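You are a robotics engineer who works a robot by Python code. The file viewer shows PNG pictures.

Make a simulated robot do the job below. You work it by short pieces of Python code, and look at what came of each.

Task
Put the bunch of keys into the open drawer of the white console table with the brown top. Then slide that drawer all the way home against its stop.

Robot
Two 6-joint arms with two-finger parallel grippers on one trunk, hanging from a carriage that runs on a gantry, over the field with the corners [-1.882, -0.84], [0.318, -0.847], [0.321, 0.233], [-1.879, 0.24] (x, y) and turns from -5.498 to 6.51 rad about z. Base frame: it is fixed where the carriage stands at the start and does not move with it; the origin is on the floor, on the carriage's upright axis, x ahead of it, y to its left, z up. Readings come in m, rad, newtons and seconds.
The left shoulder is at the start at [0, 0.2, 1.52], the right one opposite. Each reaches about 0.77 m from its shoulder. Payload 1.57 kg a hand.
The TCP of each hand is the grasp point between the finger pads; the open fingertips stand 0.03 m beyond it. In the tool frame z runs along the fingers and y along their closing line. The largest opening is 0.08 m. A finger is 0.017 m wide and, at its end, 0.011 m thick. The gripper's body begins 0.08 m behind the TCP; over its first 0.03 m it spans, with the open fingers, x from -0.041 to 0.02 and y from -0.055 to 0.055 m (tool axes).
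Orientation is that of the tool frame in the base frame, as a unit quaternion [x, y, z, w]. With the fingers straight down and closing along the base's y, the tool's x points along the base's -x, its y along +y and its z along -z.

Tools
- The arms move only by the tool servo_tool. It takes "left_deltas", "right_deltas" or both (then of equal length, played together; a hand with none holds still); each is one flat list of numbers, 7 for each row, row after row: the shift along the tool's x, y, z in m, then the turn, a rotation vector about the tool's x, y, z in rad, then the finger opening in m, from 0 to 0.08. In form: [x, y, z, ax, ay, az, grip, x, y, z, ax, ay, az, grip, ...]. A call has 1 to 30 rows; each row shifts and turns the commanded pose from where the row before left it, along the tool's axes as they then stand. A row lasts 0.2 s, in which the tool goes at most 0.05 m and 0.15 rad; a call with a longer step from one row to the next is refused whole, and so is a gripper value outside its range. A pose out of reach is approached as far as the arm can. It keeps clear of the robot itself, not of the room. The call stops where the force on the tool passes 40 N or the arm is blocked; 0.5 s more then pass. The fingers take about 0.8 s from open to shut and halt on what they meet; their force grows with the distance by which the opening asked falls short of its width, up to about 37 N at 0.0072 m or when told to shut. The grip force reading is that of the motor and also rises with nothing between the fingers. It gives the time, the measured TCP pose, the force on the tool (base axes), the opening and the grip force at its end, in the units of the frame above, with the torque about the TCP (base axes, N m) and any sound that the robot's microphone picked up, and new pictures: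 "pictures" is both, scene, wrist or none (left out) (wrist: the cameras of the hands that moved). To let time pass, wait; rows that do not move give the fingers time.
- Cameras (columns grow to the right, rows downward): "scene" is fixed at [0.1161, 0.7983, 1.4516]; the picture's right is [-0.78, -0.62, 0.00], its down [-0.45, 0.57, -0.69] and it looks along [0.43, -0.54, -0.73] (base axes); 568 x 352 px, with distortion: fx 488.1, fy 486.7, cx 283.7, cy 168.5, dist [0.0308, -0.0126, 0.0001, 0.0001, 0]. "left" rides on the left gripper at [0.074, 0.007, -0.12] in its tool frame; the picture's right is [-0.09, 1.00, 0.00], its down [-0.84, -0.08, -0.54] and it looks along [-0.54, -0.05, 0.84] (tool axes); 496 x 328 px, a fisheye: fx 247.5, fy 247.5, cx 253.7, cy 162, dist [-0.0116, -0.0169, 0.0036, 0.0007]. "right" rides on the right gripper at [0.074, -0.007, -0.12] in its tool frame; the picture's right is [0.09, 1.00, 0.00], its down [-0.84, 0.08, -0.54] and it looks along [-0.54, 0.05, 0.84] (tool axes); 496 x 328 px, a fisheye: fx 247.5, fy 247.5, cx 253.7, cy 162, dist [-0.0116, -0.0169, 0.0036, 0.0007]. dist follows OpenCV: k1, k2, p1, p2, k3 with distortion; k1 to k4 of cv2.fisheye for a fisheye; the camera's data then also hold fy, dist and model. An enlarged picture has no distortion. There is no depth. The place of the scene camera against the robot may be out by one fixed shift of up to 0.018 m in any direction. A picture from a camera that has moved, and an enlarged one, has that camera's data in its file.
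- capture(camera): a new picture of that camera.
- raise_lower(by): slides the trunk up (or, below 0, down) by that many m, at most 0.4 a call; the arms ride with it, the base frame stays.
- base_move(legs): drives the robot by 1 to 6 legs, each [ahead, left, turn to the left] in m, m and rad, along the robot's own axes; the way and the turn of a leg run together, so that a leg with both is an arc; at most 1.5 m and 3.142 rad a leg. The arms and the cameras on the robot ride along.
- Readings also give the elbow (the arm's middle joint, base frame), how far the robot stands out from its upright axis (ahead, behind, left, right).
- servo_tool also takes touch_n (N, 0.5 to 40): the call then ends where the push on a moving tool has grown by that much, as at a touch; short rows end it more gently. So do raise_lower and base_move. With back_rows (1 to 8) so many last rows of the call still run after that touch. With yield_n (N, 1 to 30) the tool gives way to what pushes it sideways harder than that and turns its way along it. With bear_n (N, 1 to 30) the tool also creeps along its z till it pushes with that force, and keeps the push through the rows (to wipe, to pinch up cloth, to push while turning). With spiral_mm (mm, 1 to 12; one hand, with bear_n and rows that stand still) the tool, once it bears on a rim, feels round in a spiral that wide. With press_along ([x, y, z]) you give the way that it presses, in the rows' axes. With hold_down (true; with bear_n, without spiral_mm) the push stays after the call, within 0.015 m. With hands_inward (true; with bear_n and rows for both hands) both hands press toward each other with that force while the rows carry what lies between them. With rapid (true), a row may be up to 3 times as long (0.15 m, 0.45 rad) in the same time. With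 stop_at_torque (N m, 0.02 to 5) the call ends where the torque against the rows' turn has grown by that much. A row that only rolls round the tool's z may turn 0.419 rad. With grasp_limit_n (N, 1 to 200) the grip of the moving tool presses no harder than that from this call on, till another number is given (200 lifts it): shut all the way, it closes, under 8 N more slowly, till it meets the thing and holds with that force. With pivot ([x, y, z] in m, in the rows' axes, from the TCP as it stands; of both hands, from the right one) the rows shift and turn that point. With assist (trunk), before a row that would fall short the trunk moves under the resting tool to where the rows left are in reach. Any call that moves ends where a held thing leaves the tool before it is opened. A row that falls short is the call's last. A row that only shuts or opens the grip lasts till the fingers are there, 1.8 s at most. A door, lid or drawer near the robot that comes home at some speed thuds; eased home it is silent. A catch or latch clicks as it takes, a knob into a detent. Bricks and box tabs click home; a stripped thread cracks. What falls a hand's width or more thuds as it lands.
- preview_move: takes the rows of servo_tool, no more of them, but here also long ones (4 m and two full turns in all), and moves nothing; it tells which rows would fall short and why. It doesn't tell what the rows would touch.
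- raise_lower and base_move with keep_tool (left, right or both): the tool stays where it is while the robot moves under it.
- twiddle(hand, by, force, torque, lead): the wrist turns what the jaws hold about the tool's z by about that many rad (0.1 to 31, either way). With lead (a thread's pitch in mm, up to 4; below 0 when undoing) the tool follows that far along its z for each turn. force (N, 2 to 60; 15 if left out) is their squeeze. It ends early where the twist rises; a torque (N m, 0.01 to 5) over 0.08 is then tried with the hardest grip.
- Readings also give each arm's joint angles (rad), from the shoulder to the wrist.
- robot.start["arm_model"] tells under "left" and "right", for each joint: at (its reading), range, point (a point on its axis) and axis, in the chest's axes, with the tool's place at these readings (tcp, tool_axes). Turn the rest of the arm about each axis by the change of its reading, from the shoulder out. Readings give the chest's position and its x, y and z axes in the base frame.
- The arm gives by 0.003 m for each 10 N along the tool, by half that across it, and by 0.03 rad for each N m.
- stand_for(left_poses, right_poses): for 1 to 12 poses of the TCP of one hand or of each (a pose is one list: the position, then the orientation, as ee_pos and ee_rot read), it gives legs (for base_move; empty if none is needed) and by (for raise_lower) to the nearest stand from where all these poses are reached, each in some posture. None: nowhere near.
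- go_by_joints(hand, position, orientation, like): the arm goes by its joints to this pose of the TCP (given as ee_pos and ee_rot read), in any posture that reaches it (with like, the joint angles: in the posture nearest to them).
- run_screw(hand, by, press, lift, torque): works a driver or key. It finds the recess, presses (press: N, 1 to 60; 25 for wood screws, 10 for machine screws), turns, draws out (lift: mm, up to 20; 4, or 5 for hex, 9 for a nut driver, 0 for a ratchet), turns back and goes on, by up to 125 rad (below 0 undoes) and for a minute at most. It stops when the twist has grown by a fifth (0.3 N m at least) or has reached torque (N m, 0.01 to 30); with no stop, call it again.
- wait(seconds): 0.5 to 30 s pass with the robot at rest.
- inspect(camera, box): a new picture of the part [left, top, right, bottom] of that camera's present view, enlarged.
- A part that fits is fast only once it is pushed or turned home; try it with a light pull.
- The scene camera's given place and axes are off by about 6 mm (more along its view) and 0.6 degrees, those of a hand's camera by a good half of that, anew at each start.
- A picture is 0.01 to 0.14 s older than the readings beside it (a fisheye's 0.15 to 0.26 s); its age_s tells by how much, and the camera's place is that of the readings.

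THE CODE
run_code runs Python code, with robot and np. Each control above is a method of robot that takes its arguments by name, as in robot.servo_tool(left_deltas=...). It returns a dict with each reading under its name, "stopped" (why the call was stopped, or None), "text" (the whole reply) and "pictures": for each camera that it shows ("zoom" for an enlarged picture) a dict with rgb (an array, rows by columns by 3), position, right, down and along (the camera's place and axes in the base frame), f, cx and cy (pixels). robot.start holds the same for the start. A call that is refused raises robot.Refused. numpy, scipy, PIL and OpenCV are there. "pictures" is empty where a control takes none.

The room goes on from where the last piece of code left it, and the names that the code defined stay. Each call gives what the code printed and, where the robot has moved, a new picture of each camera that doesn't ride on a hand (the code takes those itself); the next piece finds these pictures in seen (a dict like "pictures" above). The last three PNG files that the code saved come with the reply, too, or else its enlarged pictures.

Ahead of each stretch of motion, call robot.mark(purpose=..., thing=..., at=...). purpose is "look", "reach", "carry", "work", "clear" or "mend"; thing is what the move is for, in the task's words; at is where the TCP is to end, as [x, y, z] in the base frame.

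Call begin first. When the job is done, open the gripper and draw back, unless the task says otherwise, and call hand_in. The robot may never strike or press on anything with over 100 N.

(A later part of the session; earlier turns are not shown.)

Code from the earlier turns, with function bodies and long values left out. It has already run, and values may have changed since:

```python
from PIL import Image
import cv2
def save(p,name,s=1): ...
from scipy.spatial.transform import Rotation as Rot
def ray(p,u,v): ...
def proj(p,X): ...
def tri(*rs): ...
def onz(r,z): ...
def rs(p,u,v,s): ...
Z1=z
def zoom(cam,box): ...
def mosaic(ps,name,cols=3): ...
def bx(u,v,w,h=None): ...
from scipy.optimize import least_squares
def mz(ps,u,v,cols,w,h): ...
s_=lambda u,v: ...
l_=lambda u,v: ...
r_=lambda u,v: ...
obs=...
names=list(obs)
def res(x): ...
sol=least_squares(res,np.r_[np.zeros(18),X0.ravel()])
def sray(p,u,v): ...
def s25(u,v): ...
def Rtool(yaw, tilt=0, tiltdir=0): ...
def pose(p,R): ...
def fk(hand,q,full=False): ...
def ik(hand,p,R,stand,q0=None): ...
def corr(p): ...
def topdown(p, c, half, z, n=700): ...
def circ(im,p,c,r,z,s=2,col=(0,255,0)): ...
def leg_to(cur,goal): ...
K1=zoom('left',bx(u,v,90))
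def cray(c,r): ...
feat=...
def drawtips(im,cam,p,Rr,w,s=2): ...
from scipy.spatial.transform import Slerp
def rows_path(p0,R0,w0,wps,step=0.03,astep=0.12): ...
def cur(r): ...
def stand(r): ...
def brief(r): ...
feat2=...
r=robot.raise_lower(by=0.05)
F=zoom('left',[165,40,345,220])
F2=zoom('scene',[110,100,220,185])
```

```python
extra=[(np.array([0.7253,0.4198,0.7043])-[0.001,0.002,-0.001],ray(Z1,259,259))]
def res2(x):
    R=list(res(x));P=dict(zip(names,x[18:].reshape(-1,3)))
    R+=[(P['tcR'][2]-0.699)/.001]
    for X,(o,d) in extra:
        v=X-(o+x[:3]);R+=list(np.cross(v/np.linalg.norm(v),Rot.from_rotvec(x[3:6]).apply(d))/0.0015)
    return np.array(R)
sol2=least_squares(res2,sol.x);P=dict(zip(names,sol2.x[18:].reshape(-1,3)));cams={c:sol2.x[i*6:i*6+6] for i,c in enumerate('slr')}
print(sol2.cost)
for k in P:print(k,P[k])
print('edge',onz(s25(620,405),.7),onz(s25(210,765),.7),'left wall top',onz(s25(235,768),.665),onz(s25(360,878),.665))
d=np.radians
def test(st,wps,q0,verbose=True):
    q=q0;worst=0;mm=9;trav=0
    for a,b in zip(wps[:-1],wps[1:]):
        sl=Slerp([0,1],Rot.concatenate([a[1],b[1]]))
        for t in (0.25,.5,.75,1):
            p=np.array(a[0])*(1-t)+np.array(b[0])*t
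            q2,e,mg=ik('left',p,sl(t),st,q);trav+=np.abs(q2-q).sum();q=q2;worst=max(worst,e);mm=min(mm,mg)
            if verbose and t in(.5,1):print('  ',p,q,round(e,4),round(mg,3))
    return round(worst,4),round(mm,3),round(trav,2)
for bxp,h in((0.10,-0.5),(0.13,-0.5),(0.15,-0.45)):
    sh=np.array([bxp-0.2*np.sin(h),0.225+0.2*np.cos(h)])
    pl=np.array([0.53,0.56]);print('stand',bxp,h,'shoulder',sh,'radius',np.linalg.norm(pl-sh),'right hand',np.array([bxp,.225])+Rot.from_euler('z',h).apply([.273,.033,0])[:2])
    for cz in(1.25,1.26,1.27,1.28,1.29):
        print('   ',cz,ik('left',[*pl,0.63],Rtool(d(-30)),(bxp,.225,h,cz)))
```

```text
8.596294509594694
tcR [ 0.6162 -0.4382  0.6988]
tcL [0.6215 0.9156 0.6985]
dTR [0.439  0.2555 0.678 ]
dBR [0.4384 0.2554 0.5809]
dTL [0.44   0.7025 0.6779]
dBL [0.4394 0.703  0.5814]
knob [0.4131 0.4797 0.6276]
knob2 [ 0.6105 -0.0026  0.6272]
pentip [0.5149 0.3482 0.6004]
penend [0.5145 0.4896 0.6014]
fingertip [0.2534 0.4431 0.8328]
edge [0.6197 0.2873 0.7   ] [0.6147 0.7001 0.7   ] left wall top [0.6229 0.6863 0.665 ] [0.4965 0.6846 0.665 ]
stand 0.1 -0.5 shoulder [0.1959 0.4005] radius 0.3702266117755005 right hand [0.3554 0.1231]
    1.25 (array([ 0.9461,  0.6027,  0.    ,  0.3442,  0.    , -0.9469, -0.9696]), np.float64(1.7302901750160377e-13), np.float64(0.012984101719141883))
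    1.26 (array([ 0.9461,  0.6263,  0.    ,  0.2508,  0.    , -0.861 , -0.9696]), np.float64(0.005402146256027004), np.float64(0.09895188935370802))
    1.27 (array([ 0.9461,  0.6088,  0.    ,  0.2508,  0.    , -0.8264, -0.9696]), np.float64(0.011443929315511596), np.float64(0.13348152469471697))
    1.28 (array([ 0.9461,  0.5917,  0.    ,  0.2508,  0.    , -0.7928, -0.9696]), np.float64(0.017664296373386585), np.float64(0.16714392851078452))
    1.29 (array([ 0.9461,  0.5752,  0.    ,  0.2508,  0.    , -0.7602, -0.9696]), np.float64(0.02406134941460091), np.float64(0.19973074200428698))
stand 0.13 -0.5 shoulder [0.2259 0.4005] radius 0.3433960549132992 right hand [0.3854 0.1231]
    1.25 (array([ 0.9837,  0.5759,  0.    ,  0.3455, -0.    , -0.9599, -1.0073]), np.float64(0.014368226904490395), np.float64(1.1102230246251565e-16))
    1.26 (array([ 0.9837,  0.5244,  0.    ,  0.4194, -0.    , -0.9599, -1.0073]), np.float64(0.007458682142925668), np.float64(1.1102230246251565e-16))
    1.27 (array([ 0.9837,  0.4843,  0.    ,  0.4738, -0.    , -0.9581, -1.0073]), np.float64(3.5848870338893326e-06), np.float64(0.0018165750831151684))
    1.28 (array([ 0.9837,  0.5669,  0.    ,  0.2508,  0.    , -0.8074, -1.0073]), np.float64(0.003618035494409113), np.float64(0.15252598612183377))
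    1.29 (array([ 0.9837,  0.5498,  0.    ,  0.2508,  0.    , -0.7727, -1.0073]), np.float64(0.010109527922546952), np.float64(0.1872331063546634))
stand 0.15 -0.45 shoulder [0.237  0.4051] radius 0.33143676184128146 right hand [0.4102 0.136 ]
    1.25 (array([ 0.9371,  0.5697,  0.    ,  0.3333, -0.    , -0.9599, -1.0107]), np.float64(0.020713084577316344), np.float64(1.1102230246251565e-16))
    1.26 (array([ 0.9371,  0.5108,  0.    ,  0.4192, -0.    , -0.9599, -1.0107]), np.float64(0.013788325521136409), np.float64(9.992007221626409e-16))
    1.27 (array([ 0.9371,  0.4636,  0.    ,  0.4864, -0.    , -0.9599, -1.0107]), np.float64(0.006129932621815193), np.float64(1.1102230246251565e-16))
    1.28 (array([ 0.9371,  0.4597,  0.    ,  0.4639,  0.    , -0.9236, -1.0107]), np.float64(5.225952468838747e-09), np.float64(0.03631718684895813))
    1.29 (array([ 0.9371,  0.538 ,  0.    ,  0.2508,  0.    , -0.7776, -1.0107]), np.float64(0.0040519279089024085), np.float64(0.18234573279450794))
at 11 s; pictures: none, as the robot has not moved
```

```python
for st in [(0.14,0.222,-0.45,1.272)]:
  for tl,az,yw in((25,0,0),(22,15,0),(30,20,0)):
    print(st,tl,az)
    Rp=Rtool(d(yw),d(tl),d(az))
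    wps=[([0.53,0.56,0.626],Rtool(d(-30))),([0.525,0.555,0.69],Rtool(d(-22),d(17),d(25))),([0.49,0.54,0.74],Rtool(d(-15),d(30),d(28))),([0.40,0.50,0.745],Rtool(d(-5),d(32),d(28))),([0.365,0.485,0.70],Rtool(d(0),d(28),d(22))),([0.37,0.48,0.65],Rp),([0.48,0.48,0.65],Rp),([0.595,0.48,0.65],Rp)]
    print(test(st,wps,[0.94,0.46,0,0.46,0,-0.92,-1.0]))
```

```text
(0.14, 0.222, -0.45, 1.272) 25 0
   [0.5275 0.5575 0.658 ] [ 0.9359  0.2024  0.      0.969   0.0151 -0.9599 -0.947 ] 0.0229 0.0
   [0.525 0.555 0.69 ] [ 0.933  -0.0152  0.      1.3653  0.0158 -0.9599 -0.8728] 0.0231 0.0
   [0.5075 0.5475 0.715 ] [ 0.9353 -0.1702  0.      1.6157  0.0112 -0.9599 -0.8125] 0.0174 0.0
   [0.49 0.54 0.74] [ 0.9311 -0.2944  0.      1.8138 -0.0045 -0.9599 -0.7414] 0.0081 0.0
   [0.445  0.52   0.7425] [ 0.9552 -0.4456  0.      1.9482  0.0112 -0.9599 -0.6837] 0.0004 0.0
   [0.4   0.5   0.745] [ 1.0072 -0.6138  0.      2.0291  0.0479 -0.8585 -0.6654] 0.0 0.101
   [0.3825 0.4925 0.7225] [ 1.119  -0.6276  0.      1.9519  0.1547 -0.8192 -0.789 ] 0.0 0.141
   [0.365 0.485 0.7  ] [ 1.2765 -0.6305  0.      1.8654  0.2821 -0.8072 -0.978 ] 0.0 0.153
   [0.3675 0.4825 0.675 ] [ 1.3953 -0.5514  0.      1.7367  0.3954 -0.8796 -1.1524] 0.0 0.08
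   [0.37 0.48 0.65] [ 1.4697 -0.4631  0.      1.5847  0.4636 -0.9361 -1.2631] 0.0 0.024
   [0.425 0.48  0.65 ] [ 1.0993 -0.3552  0.      1.5251  0.3486 -0.8451 -0.8393] 0.0 0.115
   [0.48 0.48 0.65] [ 0.9097 -0.213   0.      1.4193  0.2576 -0.8272 -0.5983] 0.0 0.133
   [0.5375 0.48   0.65  ] [ 0.7983 -0.0406  0.      1.2512  0.2009 -0.8077 -0.4578] 0.0 0.152
   [0.595 0.48  0.65 ] [ 0.7292  0.1623  0.      0.9972  0.1725 -0.7456 -0.3815] 0.0 0.214
(np.float64(0.0248), np.float64(0.0), np.float64(8.9))
(0.14, 0.222, -0.45, 1.272) 22 15
   [0.5275 0.5575 0.658 ] [ 0.9359  0.2024  0.      0.969   0.0151 -0.9599 -0.947 ] 0.0229 0.0
   [0.525 0.555 0.69 ] [ 0.933  -0.0152  0.      1.3653  0.0158 -0.9599 -0.8728] 0.0231 0.0
   [0.5075 0.5475 0.715 ] [ 0.9353 -0.1702  0.      1.6157  0.0112 -0.9599 -0.8125] 0.0174 0.0
   [0.49 0.54 0.74] [ 0.9311 -0.2944  0.      1.8138 -0.0045 -0.9599 -0.7414] 0.0081 0.0
   [0.445  0.52   0.7425] [ 0.9552 -0.4456  0.      1.9482  0.0112 -0.9599 -0.6837] 0.0004 0.0
   [0.4   0.5   0.745] [ 1.0072 -0.6138  0.      2.0291  0.0479 -0.8585 -0.6654] 0.0 0.101
   [0.3825 0.4925 0.7225] [ 1.119  -0.6276  0.      1.9519  0.1547 -0.8192 -0.789 ] 0.0 0.141
   [0.365 0.485 0.7  ] [ 1.2765 -0.6305  0.      1.8654  0.2821 -0.8072 -0.978 ] 0.0 0.153
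   [0.3675 0.4825 0.675 ] [ 1.2267 -0.5651  0.      1.7504  0.2557 -0.8044 -0.919 ] 0.0 0.156
   [0.37 0.48 0.65] [ 1.1905 -0.4948  0.      1.6224  0.2433 -0.7983 -0.8818] 0.0 0.162
   [0.425 0.48  0.65 ] [ 0.9004 -0.3626  0.      1.5526  0.0967 -0.8146 -0.5034] 0.0 0.145
   [0.48 0.48 0.65] [ 0.7677 -0.2071  0.      1.4367  0.0279 -0.8464 -0.3321] 0.0 0.114
   [0.5375 0.48   0.65  ] [ 0.6915 -0.026   0.      1.2573 -0.0101 -0.8475 -0.2363] 0.0 0.112
   [0.595 0.48  0.65 ] [ 0.6445  0.1845  0.      0.9888 -0.0355 -0.7904 -0.1744] 0.0 0.169
(np.float64(0.0248), np.float64(0.0), np.float64(7.92))
(0.14, 0.222, -0.45, 1.272) 30 20
   [0.5275 0.5575 0.658 ] [ 0.9359  0.2024  0.      0.969   0.0151 -0.9599 -0.947 ] 0.0229 0.0
   [0.525 0.555 0.69 ] [ 0.933  -0.0152  0.      1.3653  0.0158 -0.9599 -0.8728] 0.0231 0.0
   [0.5075 0.5475 0.715 ] [ 0.9353 -0.1702  0.      1.6157  0.0112 -0.9599 -0.8125] 0.0174 0.0
   [0.49 0.54 0.74] [ 0.9311 -0.2944  0.      1.8138 -0.0045 -0.9599 -0.7414] 0.0081 0.0
   [0.445  0.52   0.7425] [ 0.9552 -0.4456  0.      1.9482  0.0112 -0.9599 -0.6837] 0.0004 0.0
   [0.4   0.5   0.745] [ 1.0072 -0.6138  0.      2.0291  0.0479 -0.8585 -0.6654] 0.0 0.101
   [0.3825 0.4925 0.7225] [ 1.119  -0.6276  0.      1.9519  0.1547 -0.8192 -0.789 ] 0.0 0.141
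   [0.365 0.485 0.7  ] [ 1.2765 -0.6305  0.      1.8654  0.2821 -0.8072 -0.978 ] 0.0 0.153
   [0.3675 0.4825 0.675 ] [ 1.2714 -0.5928  0.      1.7236  0.3384 -0.6976 -1.0341] 0.0 0.262
   [0.37 0.48 0.65] [ 1.2653 -0.5459  0.      1.5689  0.4175 -0.5876 -1.1137] 0.0 0.372
   [0.425 0.48  0.65 ] [ 0.8565 -0.4209  0.      1.5174  0.0529 -0.5743 -0.4432] 0.0 0.386
   [0.48 0.48 0.65] [ 0.7137 -0.2692  0.      1.4202 -0.0724 -0.6302 -0.2166] 0.0 0.33
   [0.5375 0.48   0.65  ] [ 0.6419 -0.0923  0.      1.2621 -0.1288 -0.6556 -0.1104] 0.0 0.304
   [0.595 0.48  0.65 ] [ 0.6006  0.1105  0.      1.0229 -0.1693 -0.6252 -0.0389] 0.0 0.335
(np.float64(0.0248), np.float64(0.0), np.float64(8.93))
at 11 s; pictures: none, as the robot has not moved
```

```python
robot.mark(purpose='carry',thing='bunch of keys',at=[0.535,0.56,0.627])
r=robot.base_move(legs=[leg_to(stand(r)[:3],[0.15,0.222,-0.45])]);brief(r)
st=stand(r);p,Rr=cur(r);print(st)
Rpl=Rtool(d(-30));best=None
for zz in np.arange(p[2]-0.015,p[2]+0.025,0.001):
    q,e,mg=ik('left',[0.535,0.56,zz],Rpl,st,r['left_joint angles'])
    if e<2e-4 and (best is None or abs(q[5]+0.9)<best[0]):best=(abs(q[5]+0.9),zz,q)
print(best)
rows=rows_path(p,Rr,0,[([0.535,0.56,best[1]],Rpl,0,5)])
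pv=robot.preview_move(left_deltas=rows)['text'];print(pv)
if 'every row' in pv and r['stopped'] is None:
    r=robot.servo_tool(left_deltas=rows);brief(r)
    Lp=robot.capture(camera='left')['pictures']['left'];save(Lp,'l0.png',2)
    u,v=proj(Lp,P['knob'])[0];print(u,v)
    if r['stopped'] is None and np.linalg.norm(np.array(r['left_ee_pos'][:2])-[0.535,0.56])<0.008:
        r=robot.raise_lower(by=float(0.648-r['left_ee_pos'][2]));brief(r)
        Lq=robot.capture(camera='left')['pictures']['left'];save(Lq,'l.png',2)
```

```text
{'stopped': None, 'time_s': 12.8, 'left_ee_pos': [0.5582, 0.4627, 0.7789], 'left_ee_rot': [0.42, 0.908, 0.0, 0.0], 'left_ft_force': [-0.4, 0.1, -0.7], 'left_width': 0.0499, 'left_grip_force': 13.8, 'left_joint angles': [0.632, 0.459, 0.0, 0.449, 0.0, -0.909, -1.051], 'right_ee_pos': [0.4083, 0.1315, 0.8018], 'chest position': [0.1475, 0.2213, 1.4331]}
(0.1475, 0.2213, np.float64(-0.4487099957273112), 1.4331)
(np.float64(0.0056045523923911045), np.float64(0.7879), array([ 0.9345,  0.5055,  0.    ,  0.4001,  0.    , -0.9056, -1.0094]))
every row is in reach
{'stopped': None, 'time_s': 14.3, 'left_ee_pos': [0.5344, 0.5614, 0.7895], 'left_ee_rot': [0.258, 0.966, 0.001, -0.002], 'left_ft_force': [0.4, 0.6, -1.3], 'left_width': 0.0499, 'left_grip_force': 13.4, 'left_joint angles': [0.934, 0.475, 0.0, 0.475, -0.003, -0.955, -1.005], 'right_ee_pos': [0.4081, 0.1315, 0.8018], 'chest position': [0.1471, 0.2213, 1.4331]}
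138.57651156417177 49.34802465437451
{'stopped': None, 'time_s': 16.6, 'left_ee_pos': [0.533, 0.5612, 0.6476], 'left_ee_rot': [0.258, 0.966, 0.001, -0.002], 'left_ft_force': [-0.1, -0.3, -0.3], 'left_width': 0.0499, 'left_grip_force': 13.0, 'left_joint angles': [0.934, 0.468, 0.0, 0.489, -0.003, -0.96, -1.005], 'right_ee_pos': [0.4073, 0.1325, 0.6613], 'chest position': [0.1474, 0.223, 1.2902]}
at 17 s; pictures: scene, l0.png, l.png
```

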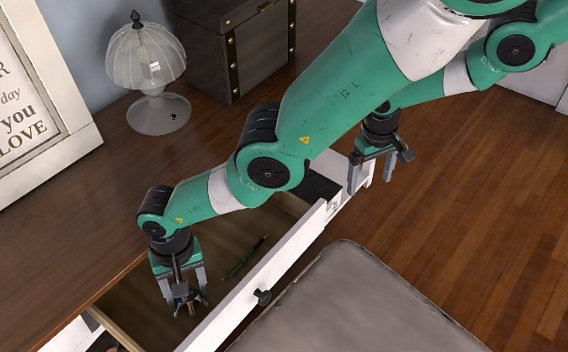

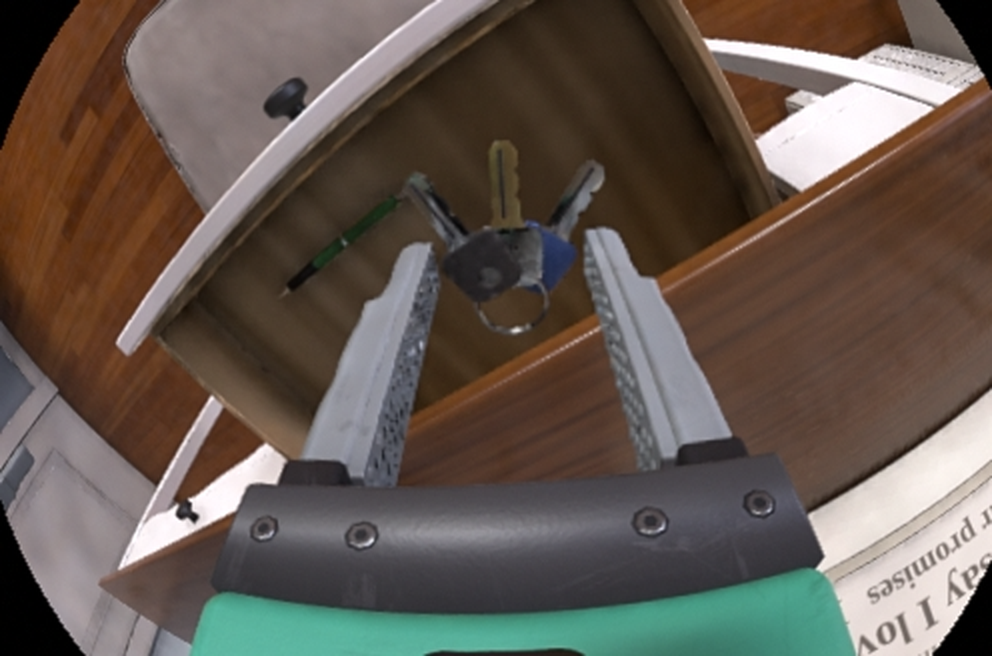

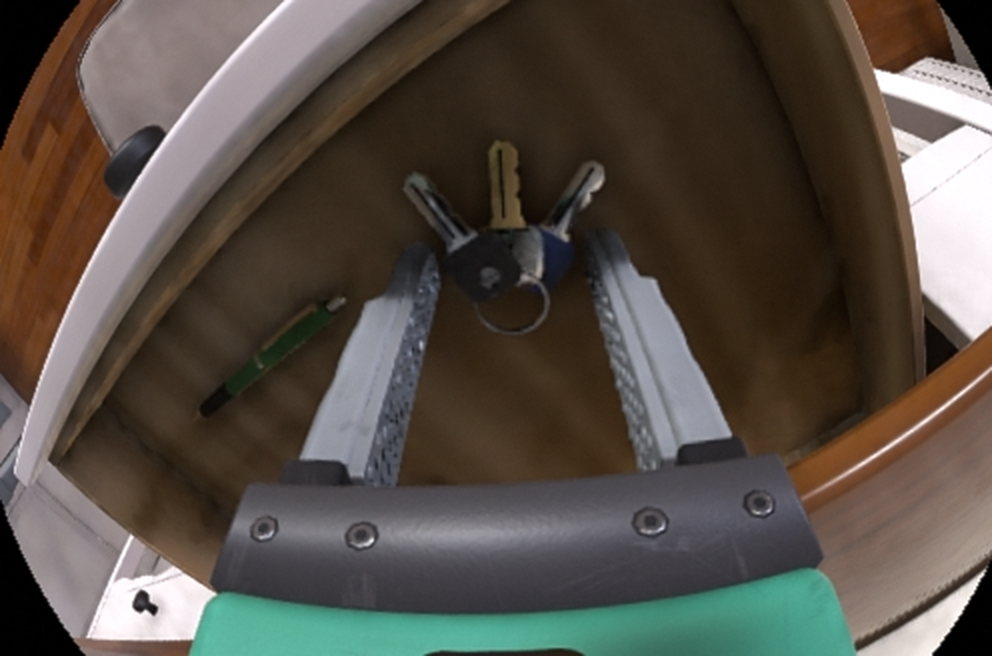

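```python
print('pen end',tri(cray(*obs['penend'][0]),cray(*obs['penend'][1]),rs(Lq,345,299,2)))
print('knob head',tri(cray(*s_(302,533)),rs(Lp,285,97,2)))
r=robot.raise_lower(by=-0.032,touch_n=2.5);brief(r)
Lq2=robot.capture(camera='left')['pictures']['left'];save(Lq2,'l.png',2)
F2=zoom('scene',[140,260,280,350]);save(F2,'f2.png',2)
```

```text
pen end (array([0.515 , 0.4912, 0.5993]), [0.0023, 0.0009, 0.0026])
knob head (array([0.4159, 0.4824, 0.6297]), [0.0025, 0.0025])
{'stopped': 'the force on the tool changed by as much as was asked; the commanded pose is now the measured one', 'time_s': 19.0, 'left_ee_pos': [0.5339, 0.5614, 0.6231], 'left_ee_rot': [0.258, 0.966, 0.001, -0.002], 'left_ft_force': [0.2, -0.1, 0.1], 'left_width': 0.0499, 'left_grip_force': 13.1, 'left_joint angles': [0.934, 0.469, 0.0, 0.487, -0.003, -0.96, -1.007], 'right_ee_pos': [0.4078, 0.1334, 0.6365], 'chest position': [0.1479, 0.2218, 1.2663]}
at 19 s; pictures: scene, l.png, f2.png
```

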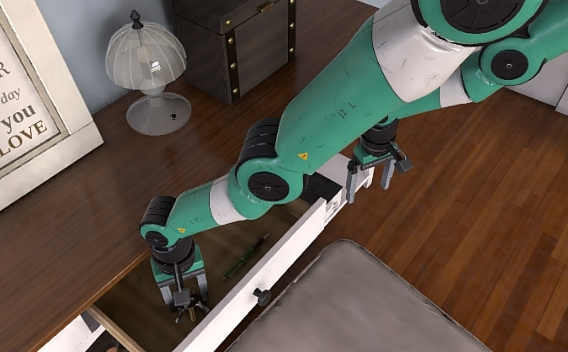

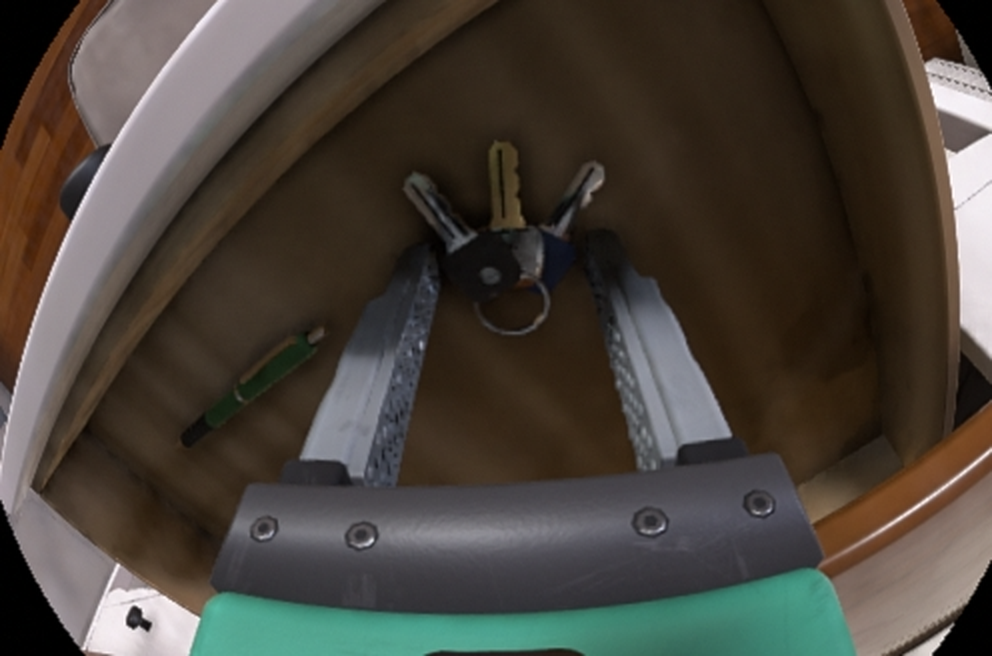

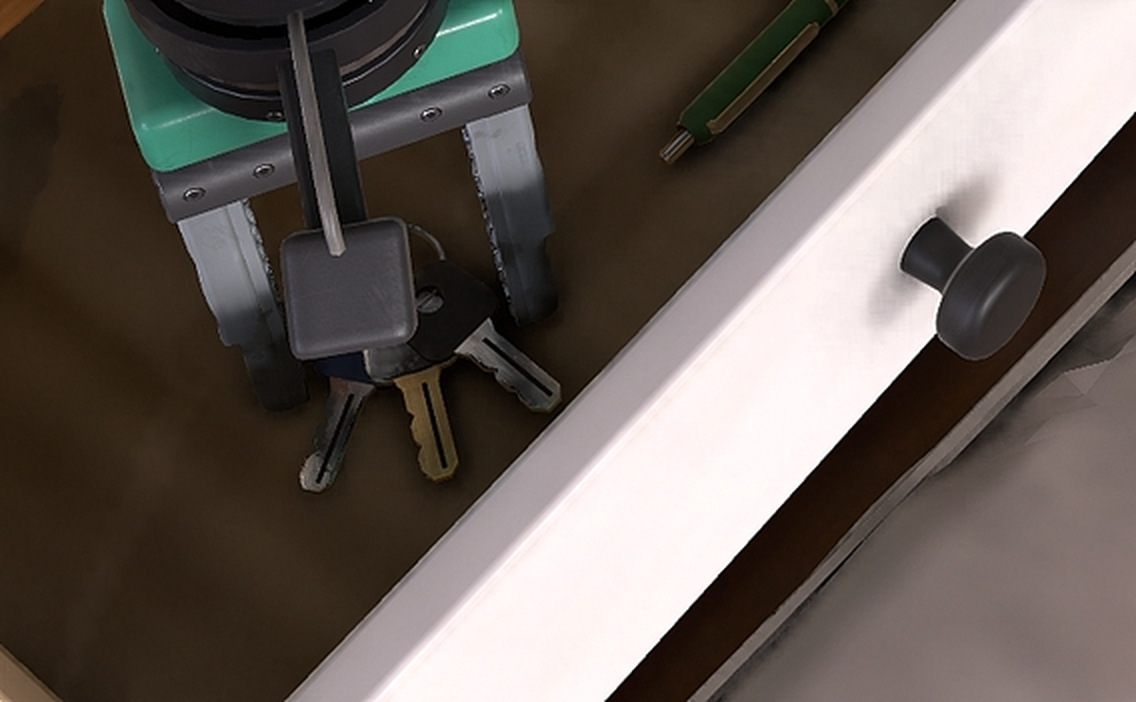

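```python
st=stand(r);p0,R0_=cur(r);q0=r['left_joint angles']
def tipw(t,R,w,n=None):
    o=(np.array(t)-R.apply([0,0,.03]),R,w)
    return o+(n,) if n else o
def hull(p,R,w):
    pts=[[sx*.011,sy*(w/2+.014),z] for sx in(-1,1) for sy in(-1,1) for z in np.linspace(-.08,.03,12)]
    pts+=[[x,sy*.055,z] for x in(-.041,.02) for sy in(-1,1) for z in(-.08,-.11)]
    pts+=[[.074+a,.007+b,-.12+c] for a in(-.022,.03) for b in(-.02,.02) for c in(-.03,.02)]
    return p+R.apply(pts)
def boxd(pts,lo,hi): return np.linalg.norm(np.maximum(np.maximum(lo-pts,pts-hi),0),axis=1).min()
def check(st,wps,q):
    for a,b in zip(wps[:-1],wps[1:]):
        sl=Slerp([0,1],Rot.concatenate([a[1],b[1]]))
        for t in (.5,1):
            p=np.array(a[0])*(1-t)+np.array(b[0])*t;w=a[2]*(1-t)+b[2]*t
            q,e,mg=ik('left',p,sl(t),st,q);H=hull(p,sl(t),w)
            print(p,q,'err %.4f mg %.2f front %.3f knob %.3f top %.3f'%(e,mg,boxd(H,np.array([.438,.25,.58]),np.array([.458,.705,.681])),boxd(H,np.array([.411,.463,.611]),np.array([.44,.497,.645])),boxd(H,np.array([.615,-.4,.68]),np.array([1,.9,.7]))))
Rp=Rtool(0,d(30),d(10))
dz=0.03
st2=st[:3]+(st[3]+dz,)
W=[(p0+[0,0,dz],R0_,.064),tipw([.528,.558,.645],Rtool(d(-26),d(14),d(27)),.064),tipw([.518,.552,.69],Rtool(d(-20),d(26),d(27)),.05),tipw([.485,.535,.715],Rtool(d(-14),d(30),d(27)),.035),tipw([.415,.50,.715],Rtool(d(-6),d(30),d(24)),.015),tipw([.385,.485,.685],Rtool(d(-2),d(30),d(18)),.0),tipw([.39,.48,.628],Rtool(0,d(30),d(14)),0)]
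check(st2,W+[tipw([.5,.48,.628],Rtool(0,d(30),d(14)),0),tipw([.625,.48,.628],Rtool(0,d(30),d(14)),0)],q0)
```

```text
[0.5277 0.5581 0.6636] [ 0.94    0.256   0.      0.848   0.003  -0.9599 -0.9811] err 0.0118 mg 0.00 front 0.036 knob 0.064 top 0.057
[0.5215 0.5547 0.6741] [ 0.9418  0.076   0.      1.1522  0.0065 -0.9599 -0.9501] err 0.0067 mg 0.00 front 0.030 knob 0.060 top 0.062
[0.5139 0.5504 0.6955] [ 0.9455 -0.0581  0.      1.3854  0.0139 -0.9599 -0.9047] err 0.0045 mg 0.00 front 0.030 knob 0.063 top 0.067
[0.5063 0.546  0.717 ] [ 0.9446 -0.1651  0.      1.565   0.0135 -0.9463 -0.8506] err 0.0000 mg 0.01 front 0.034 knob 0.069 top 0.077
[0.489  0.5371 0.729 ] [ 0.9489 -0.2581  0.      1.6825  0.0182 -0.936  -0.8046] err 0.0000 mg 0.02 front 0.027 knob 0.064 top 0.098
[0.4716 0.5282 0.741 ] [ 0.952  -0.3491  0.      1.786   0.0204 -0.9137 -0.7561] err 0.0000 mg 0.05 front 0.023 knob 0.064 top 0.119
[0.4365 0.511  0.741 ] [ 0.9935 -0.4707  0.      1.8597  0.0654 -0.8693 -0.7486] err 0.0000 mg 0.09 front 0.022 knob 0.058 top 0.155
[0.4013 0.4939 0.741 ] [ 1.0758 -0.5893  0.      1.9119  0.1429 -0.8135 -0.8034] err 0.0000 mg 0.15 front 0.036 knob 0.060 top 0.191
[0.386  0.4871 0.726 ] [ 1.217  -0.611   0.      1.8502  0.2836 -0.7723 -0.9953] err 0.0000 mg 0.19 front 0.035 knob 0.051 top 0.205
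[0.3707 0.4804 0.711 ] [ 1.4306 -0.6217  0.      1.7802  0.4531 -0.7861 -1.2799] err 0.0000 mg 0.17 front 0.044 knob 0.046 top 0.220
[0.3731 0.4784 0.6825] [ 1.429  -0.5622  0.      1.6181  0.5178 -0.7094 -1.3363] err 0.0000 mg 0.25 front 0.041 knob 0.020 top 0.219
[0.3754 0.4764 0.654 ] [ 1.428  -0.4926  0.      1.4375  0.6054 -0.6303 -1.4186] err 0.0000 mg 0.33 front 0.038 knob 0.011 top 0.220
[0.4304 0.4764 0.654 ] [ 0.9487 -0.3817  0.      1.3882  0.2615 -0.5118 -0.6964] err 0.0000 mg 0.45 front 0.000 knob 0.000 top 0.167
[0.4854 0.4764 0.654 ] [ 0.7715 -0.236   0.      1.29    0.0775 -0.5331 -0.3793] err 0.0000 mg 0.43 front 0.001 knob 0.033 top 0.115
[0.5479 0.4764 0.654 ] [ 0.6768 -0.0424  0.      1.1055 -0.0155 -0.5397 -0.2172] err 0.0000 mg 0.42 front 0.030 knob 0.044 top 0.060
[0.6104 0.4764 0.654 ] [ 0.6246  0.201   0.      0.7865 -0.0759 -0.466  -0.1175] err 0.0000 mg 0.49 front 0.015 knob 0.054 top 0.005
at 19 s; pictures: none, as the robot has not moved
```

```python
robot.mark(purpose='clear',thing='bunch of keys',at=[0.534,0.561,0.653])
r=robot.servo_tool(left_deltas=[0,0,0,0,0,0,0.066]);brief(r)
r=robot.raise_lower(by=0.03);brief(r)
Lq3=robot.capture(camera='left')['pictures']['left'];save(Lq3,'l0.png',2)
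Rp=Rtool(0,d(30),d(14))
W=[tipw([.531,.56,.627],Rtool(d(-28),d(7.5),d(27)),.066,1),tipw([.528,.558,.640],Rtool(d(-26),d(15),d(27)),.066,1),tipw([.518,.552,.69],Rtool(d(-20),d(29),d(27)),.054,2),tipw([.485,.535,.718],Rtool(d(-14),d(32),d(27)),.036,2),tipw([.415,.50,.718],Rtool(d(-6),d(31),d(24)),.014,3),tipw([.385,.485,.685],Rtool(d(-2),d(30),d(18)),.0,2),tipw([.385,.48,.625],Rp,0,3)]
p0,R0_=cur(r);check(stand(r),[(p0,R0_,.066)]+W,r['left_joint angles'])
rows=rows_path(p0,R0_,.066,W)
pv=robot.preview_move(left_deltas=rows)['text'];print(pv)
if 'every row' in pv and r['left_width']>0.06:
    robot.mark(purpose='reach',thing='drawer',at=[float(x) for x in W[-1][0]])
    r=robot.servo_tool(left_deltas=rows,grasp_limit_n=30);brief(r);print(W[-1][0],Rp.as_quat())
    Lk=robot.capture(camera='left')['pictures']['left'];save(Lk,'l.png',2)
    F2=zoom('scene',[160,235,340,350]);save(F2,'f2.png',2)
```

```text
{'stopped': None, 'time_s': 19.7, 'left_ee_pos': [0.5335, 0.561, 0.6231], 'left_ee_rot': [0.258, 0.966, 0.001, -0.002], 'left_ft_force': [0.2, -0.2, 0.4], 'left_width': 0.0659, 'left_grip_force': 0.0, 'left_joint angles': [0.934, 0.466, 0.0, 0.497, -0.003, -0.963, -1.005], 'right_ee_pos': [0.4077, 0.1332, 0.6365], 'chest position': [0.1478, 0.2216, 1.2663]}
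{'stopped': None, 'time_s': 20.8, 'left_ee_pos': [0.5338, 0.5616, 0.6537], 'left_ee_rot': [0.258, 0.966, 0.001, -0.002], 'left_ft_force': [1.0, -0.8, 0.3], 'left_width': 0.0659, 'left_grip_force': 0.0, 'left_joint angles': [0.934, 0.469, 0.0, 0.49, -0.003, -0.962, -1.007], 'right_ee_pos': [0.4082, 0.1319, 0.6674], 'chest position': [0.1477, 0.2223, 1.2967]}
[0.5307 0.5599 0.6552] [ 0.9372  0.3666  0.      0.6584 -0.0005 -0.9599 -0.9939] err 0.0049 mg 0.00 front 0.039 knob 0.065 top 0.048
[0.5275 0.5582 0.6567] [ 0.9391  0.2522  0.      0.8479  0.0031 -0.9599 -0.981 ] err 0.0048 mg 0.00 front 0.035 knob 0.062 top 0.057
[0.5243 0.5563 0.6629] [ 0.94    0.1538  0.      1.0149  0.0055 -0.9599 -0.9656] err 0.0041 mg 0.00 front 0.031 knob 0.059 top 0.061
[0.5211 0.5545 0.669 ] [ 0.9402  0.0767  0.      1.1467  0.0065 -0.9599 -0.9486] err 0.0005 mg 0.00 front 0.028 knob 0.057 top 0.063
[0.5131 0.5499 0.6926] [ 0.9447 -0.0705  0.      1.389   0.0157 -0.9348 -0.9052] err 0.0000 mg 0.03 front 0.028 knob 0.060 top 0.067
[0.505  0.5454 0.7162] [ 0.9433 -0.1962  0.      1.5639  0.0151 -0.8618 -0.8509] err 0.0000 mg 0.10 front 0.032 knob 0.067 top 0.077
[0.4879 0.5366 0.7298] [ 0.9471 -0.2848  0.      1.6844  0.0192 -0.8675 -0.804 ] err 0.0000 mg 0.09 front 0.026 knob 0.063 top 0.099
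[0.4708 0.5278 0.7434] [ 0.95   -0.3715  0.      1.7923  0.0212 -0.8627 -0.7551] err 0.0000 mg 0.10 front 0.025 knob 0.066 top 0.120
[0.4359 0.5107 0.7436] [ 0.9927 -0.4878  0.      1.8649  0.0694 -0.8313 -0.7512] err 0.0000 mg 0.13 front 0.024 knob 0.060 top 0.156
[0.4009 0.4937 0.7437] [ 1.0793 -0.6015  0.      1.9177  0.153  -0.791  -0.8141] err 0.0000 mg 0.17 front 0.039 knob 0.063 top 0.192
[0.3858 0.487  0.7273] [ 1.2188 -0.6169  0.      1.8519  0.292  -0.7611 -1.0038] err 0.0000 mg 0.20 front 0.036 knob 0.052 top 0.205
[0.3707 0.4804 0.711 ] [ 1.4219 -0.6218  0.      1.7783  0.4503 -0.7807 -1.2711] err 0.0000 mg 0.18 front 0.044 knob 0.046 top 0.220
[0.3706 0.4784 0.681 ] [ 1.4594 -0.5627  0.      1.6081  0.5352 -0.7136 -1.3793] err 0.0000 mg 0.25 front 0.043 knob 0.021 top 0.221
[0.3704 0.4764 0.651 ] [ 1.4961 -0.4917  0.      1.4172  0.6403 -0.6466 -1.5124] err 0.0000 mg 0.31 front 0.043 knob 0.016 top 0.226
left hand would fall short: row 1, 2, 3, 4, 5, 6, 7, 8, 9, 10, 11, 12, 13, 14 (row 1: joint 5 at its end (1 is at the shoulder); short by 0.008 m and 0.122 rad; another posture of the arm reaches the last pose; with assist the robot looks for a place from which the rows are in reach)
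at 21 s; pictures: scene, l0.png
```

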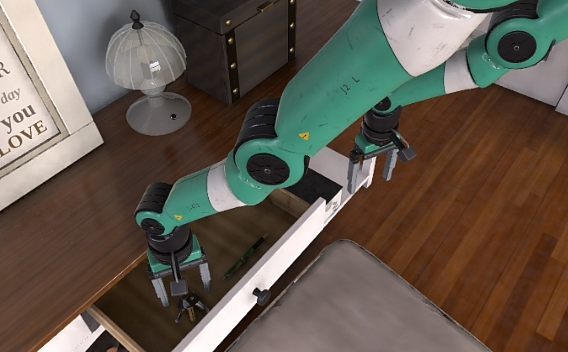

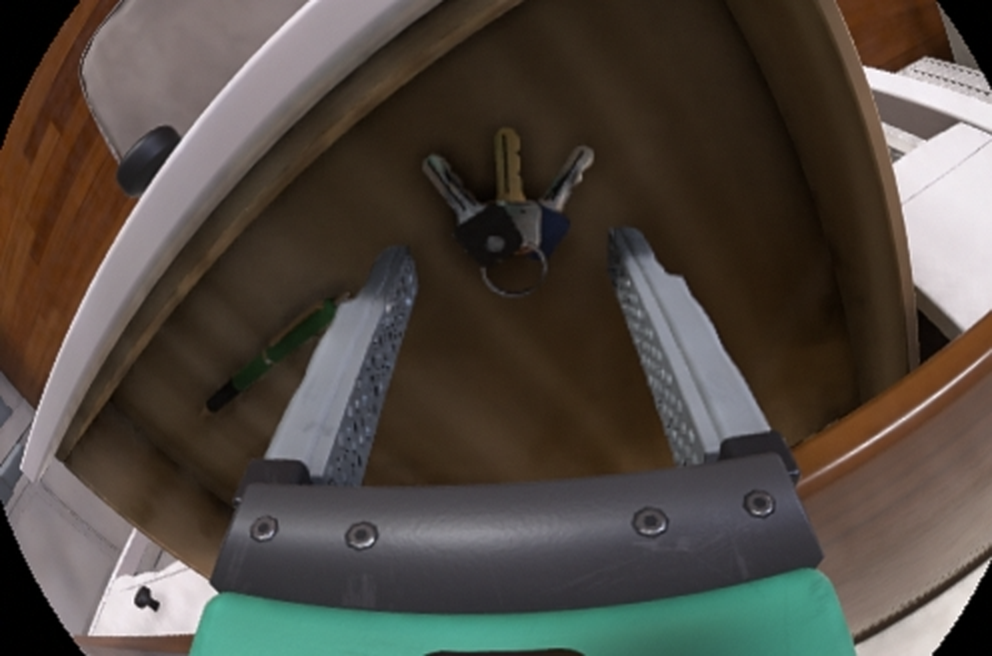

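```python
st=stand(r);q=r['left_joint angles']
def zmax(xy,R,lim=-0.935):
    for z in np.arange(0.73,0.60,-0.001):
        w=tipw([*xy,z],R,0);qq,e,mg=ik('left',w[0],R,st,q)
        if e<1e-4 and qq[5]>lim:return round(z,3)
for xy,yw,tl in(([.534,.5615],-29,4),([.534,.5615],-28,8),([.534,.5615],-26,14),([.532,.56],-24,20),([.525,.556],-21,27)):
    print(xy,tl,zmax(xy,Rtool(d(yw),d(tl),d(28))))
```

```text
[0.534, 0.5615] 4 0.618
[0.534, 0.5615] 8 0.619
[0.534, 0.5615] 14 0.632
[0.532, 0.56] 20 0.655
[0.525, 0.556] 27 0.693
at 21 s; pictures: none, as the robot has not moved
```

```python
W=[tipw([.534,.5615,.6195],Rtool(d(-29),d(4),d(28)),.066,1),tipw([.534,.5615,.6215],Rtool(d(-28),d(9),d(28)),.066,1),tipw([.534,.5615,.634],Rtool(d(-26),d(15),d(28)),.062,1),tipw([.532,.56,.657],Rtool(d(-24),d(21),d(28)),.057,1),tipw([.524,.556,.69],Rtool(d(-21),d(28),d(28)),.05,1),tipw([.485,.535,.718],Rtool(d(-14),d(32),d(27)),.036,2),tipw([.415,.50,.718],Rtool(d(-6),d(31),d(24)),.014,3),tipw([.385,.485,.685],Rtool(d(-2),d(30),d(18)),.0,2),tipw([.385,.48,.625],Rp,0,3)]
rows=rows_path(p0,R0_,.066,W)
pv=robot.preview_move(left_deltas=rows)['text'];print(pv)
if 'every row' in pv:
    robot.mark(purpose='reach',thing='drawer',at=[float(x) for x in W[-1][0]])
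    r=robot.servo_tool(left_deltas=rows);brief(r);print(W[-1][0],Rp.as_quat())
    Lk=robot.capture(camera='left')['pictures']['left'];save(Lk,'l.png',2)
    F2=zoom('scene',[160,235,340,350]);save(F2,'f2.png',2)
```

```text
every row is in reach
{'stopped': None, 'time_s': 24.5, 'left_ee_pos': [0.3696, 0.4782, 0.6516], 'left_ee_rot': [-0.002, 0.967, 0.063, 0.249], 'left_ft_force': [0.0, 0.1, -0.1], 'left_width': 0.0095, 'left_grip_force': 0.1, 'left_joint angles': [1.501, -0.494, 0.0, 1.424, 0.632, -0.651, -1.506], 'right_ee_pos': [0.4082, 0.1319, 0.6675], 'chest position': [0.1476, 0.2223, 1.2967]}
[0.3704 0.4764 0.651 ] [0.     0.9659 0.0626 0.2511]
at 25 s; pictures: scene, l.png, f2.png
```

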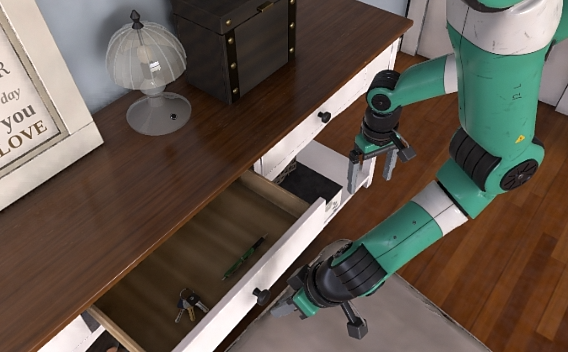

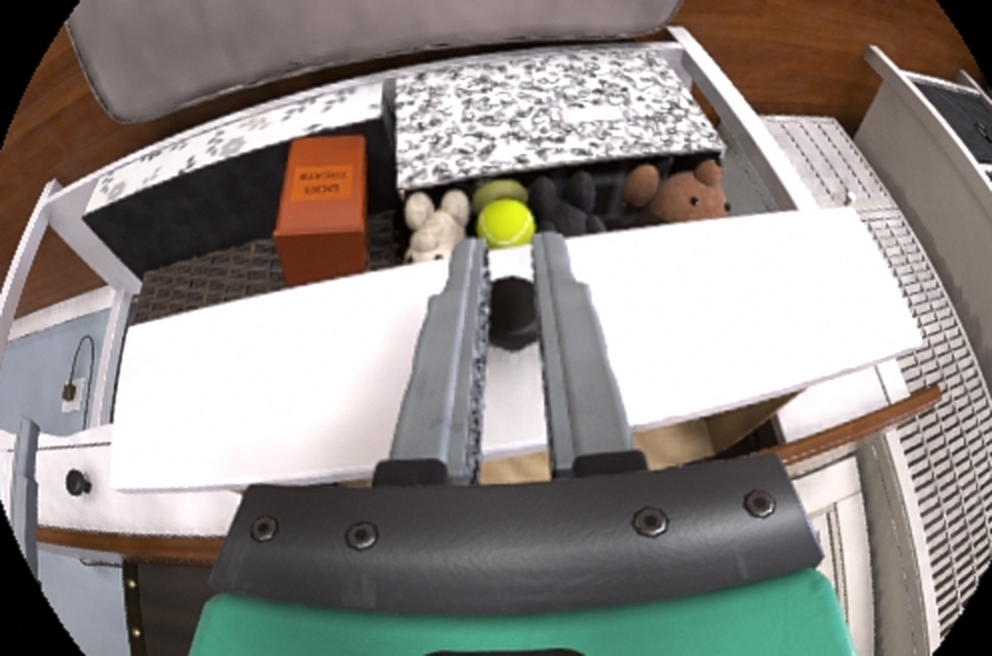

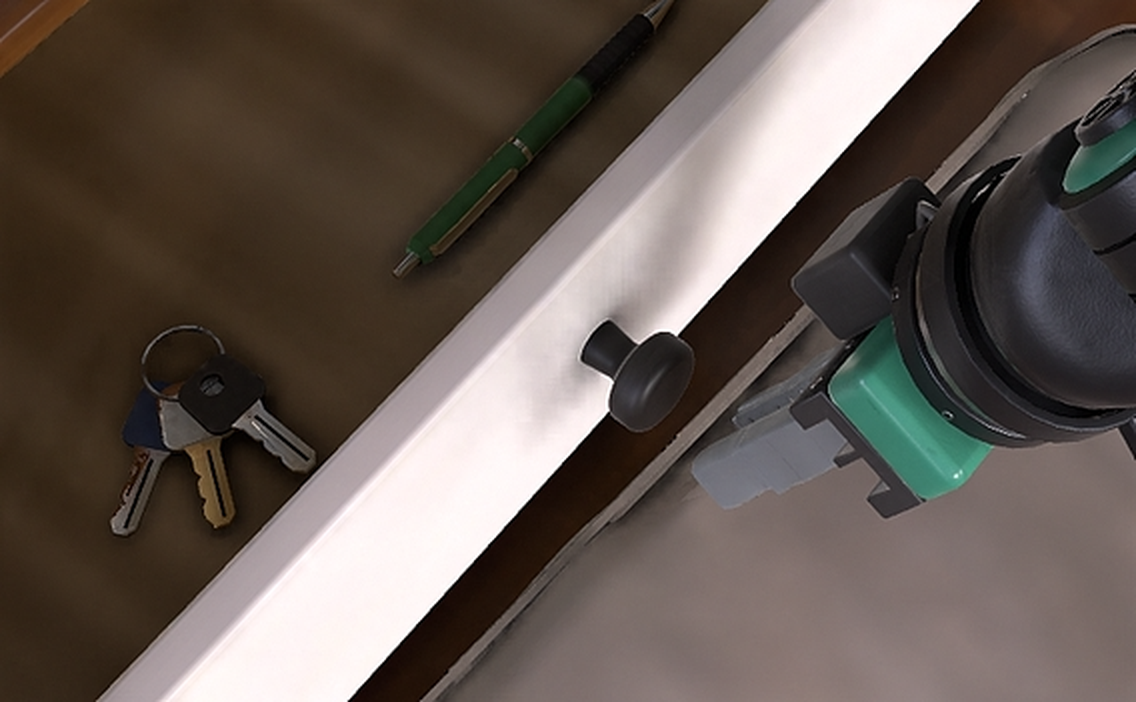

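```python
print('knob face',tri(cray('s',rs(F2,658,387,2)),rs(Lk,513,305,2)))
c=robot.capture(camera='left');print(c['text'][:400])
p,Rr=cur(r);print('tip lead edge',p+Rr.apply([-.0085,0,.03]))
F2=zoom('scene',[230,265,330,340]);im=cv2.resize(np.ascontiguousarray(F2['rgb']),None,fx=2,fy=2,interpolation=cv2.INTER_CUBIC)
drawtips(im,corr(F2),p,Rr,0.0);drawtips(im,corr(F2),p+[.021,0,0],Rr,0.0);Image.fromarray(im).save('f2.png')
Rk=robot.capture(camera='right')['pictures']['right'];save(Rk,'r.png',2)
print(robot.preview_move(left_deltas=rows_path(p,Rr,0,[(p+[.24,0,0],Rr,0,12)]))['text'])
```

```text
knob face (array([0.4174, 0.4799, 0.621 ]), [0.0033, 0.0033])
taken
tip lead edge [0.3915 0.4816 0.6296]
every row is in reach
at 25 s; pictures: scene, f2.png, r.png
```

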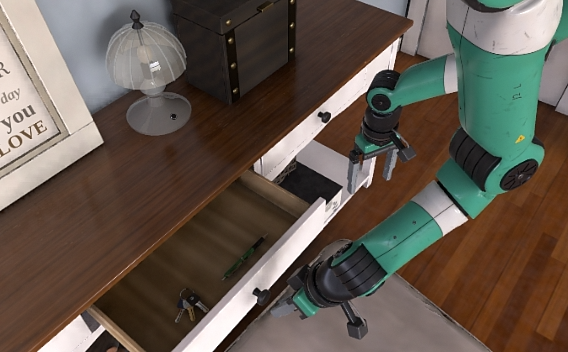

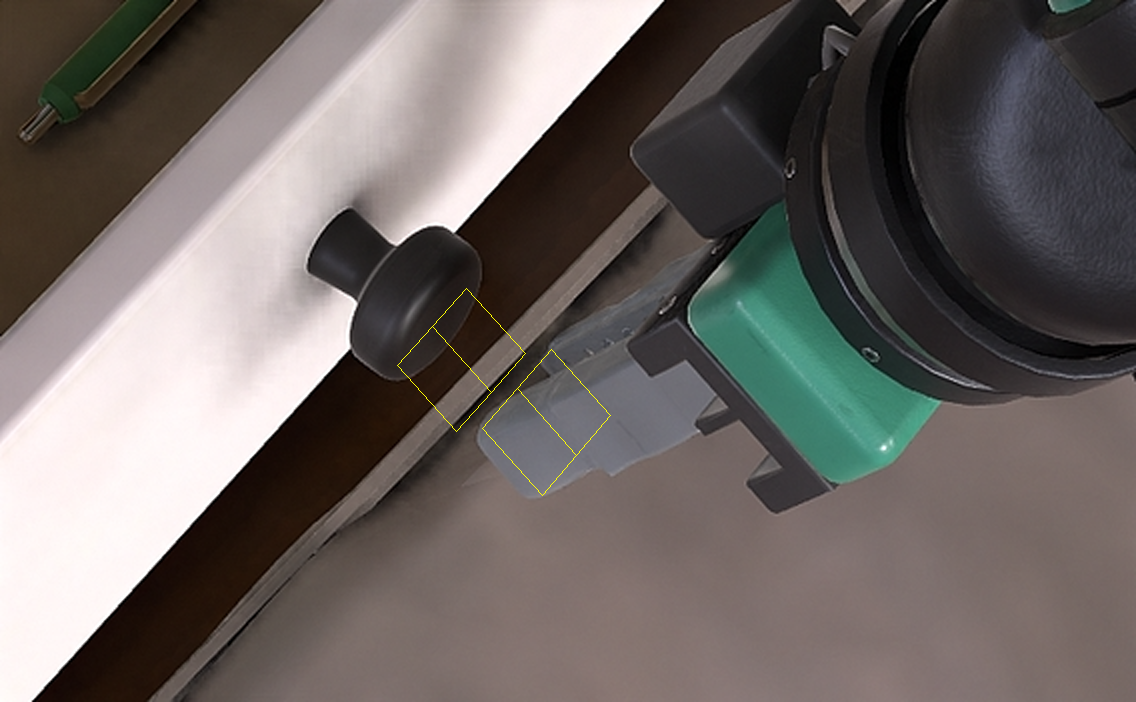

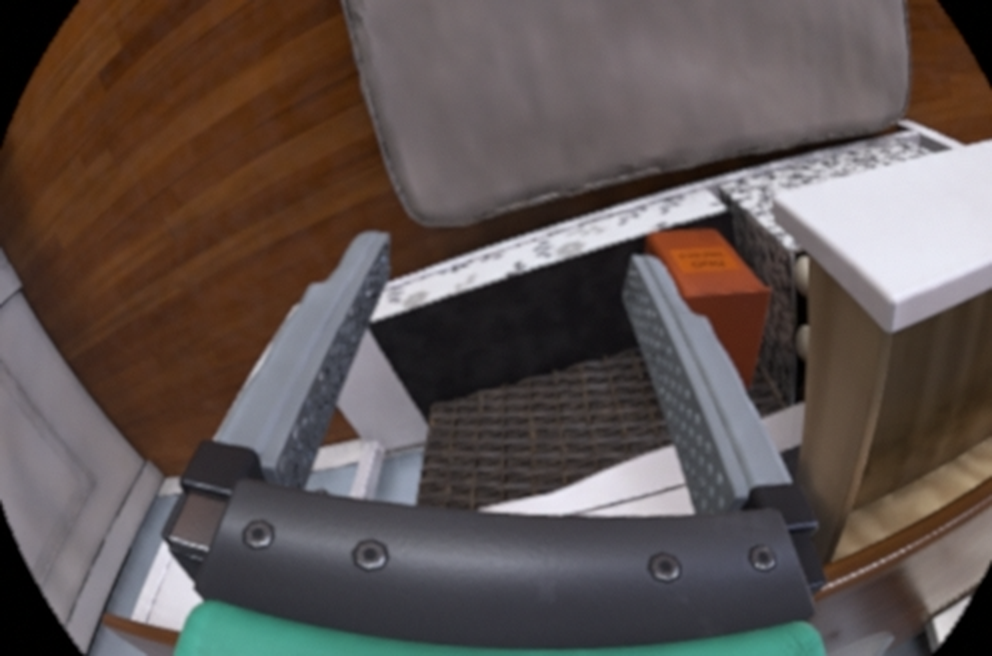

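```python
robot.mark(purpose='work',thing='drawer',at=[0.591,0.477,0.648])
o=np.array([0,-.001,-.004])
rows=rows_path(p,Rr,0,[(p+o+[.015,0,0],Rr,0,2),(p+o+[.03,0,0],Rr,0,2),(p+o+[.18,0,0],Rr,0,10),(p+o+[.198,0,0],Rr,0,2)])
r=robot.servo_tool(left_deltas=rows);print(r['text'])
Lk=robot.capture(camera='left')['pictures']['left'];save(Lk,'l.png',2)
F2=zoom('scene',[60,150,330,350]);save(F2,'f2.png',2)
```

```text
time_s: 28.4
left_ee_pos: [0.5659, 0.4718, 0.6483]
left_ee_rot: [-0.001, 0.967, 0.063, 0.247]
left_ft_force: [-3.3, -0.2, -0.7]
left_wrist_torque: [-0.03, 0.1, -0.01]
left_width: 0.0001
left_grip_force: 25.8
left_joint angles: [0.641, 0.042, 0.0, 0.983, -0.059, -0.506, -0.147]
left_elbow: [0.2805, 0.4084, 0.9956]
right_ee_pos: [0.4075, 0.1329, 0.6672]
right_ee_rot: [0.223, 0.975, 0.0, 0.0]
right_ft_force: [-0.2, 0.1, 0.2]
right_wrist_torque: [0.01, 0.0, 0.0]
right_width: 0.0802
right_grip_force: 0.0
right_joint angles: [-0.703, 0.539, 0.0, 0.424, 0.0, -0.962, 0.703]
right_elbow: [0.2364, 0.0872, 1.0547]
left joints allow a turn about the tool's z of: [2.793, -3.142]
trunk travel left (down, up): [-0.296, 0.34]
robot x, y, heading: [0.1479, 0.2217, -0.451]
stands out: [0.323, 0.094, 0.429, 0.289]
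chest position: [0.1467, 0.2224, 1.2963]
chest axes: [[0.9011, -0.4335, -0.0006], [0.4335, 0.9011, -0.0003], [0.0006, 0.0, 1.0]]
at 28 s; pictures: scene, l.png, f2.png
```

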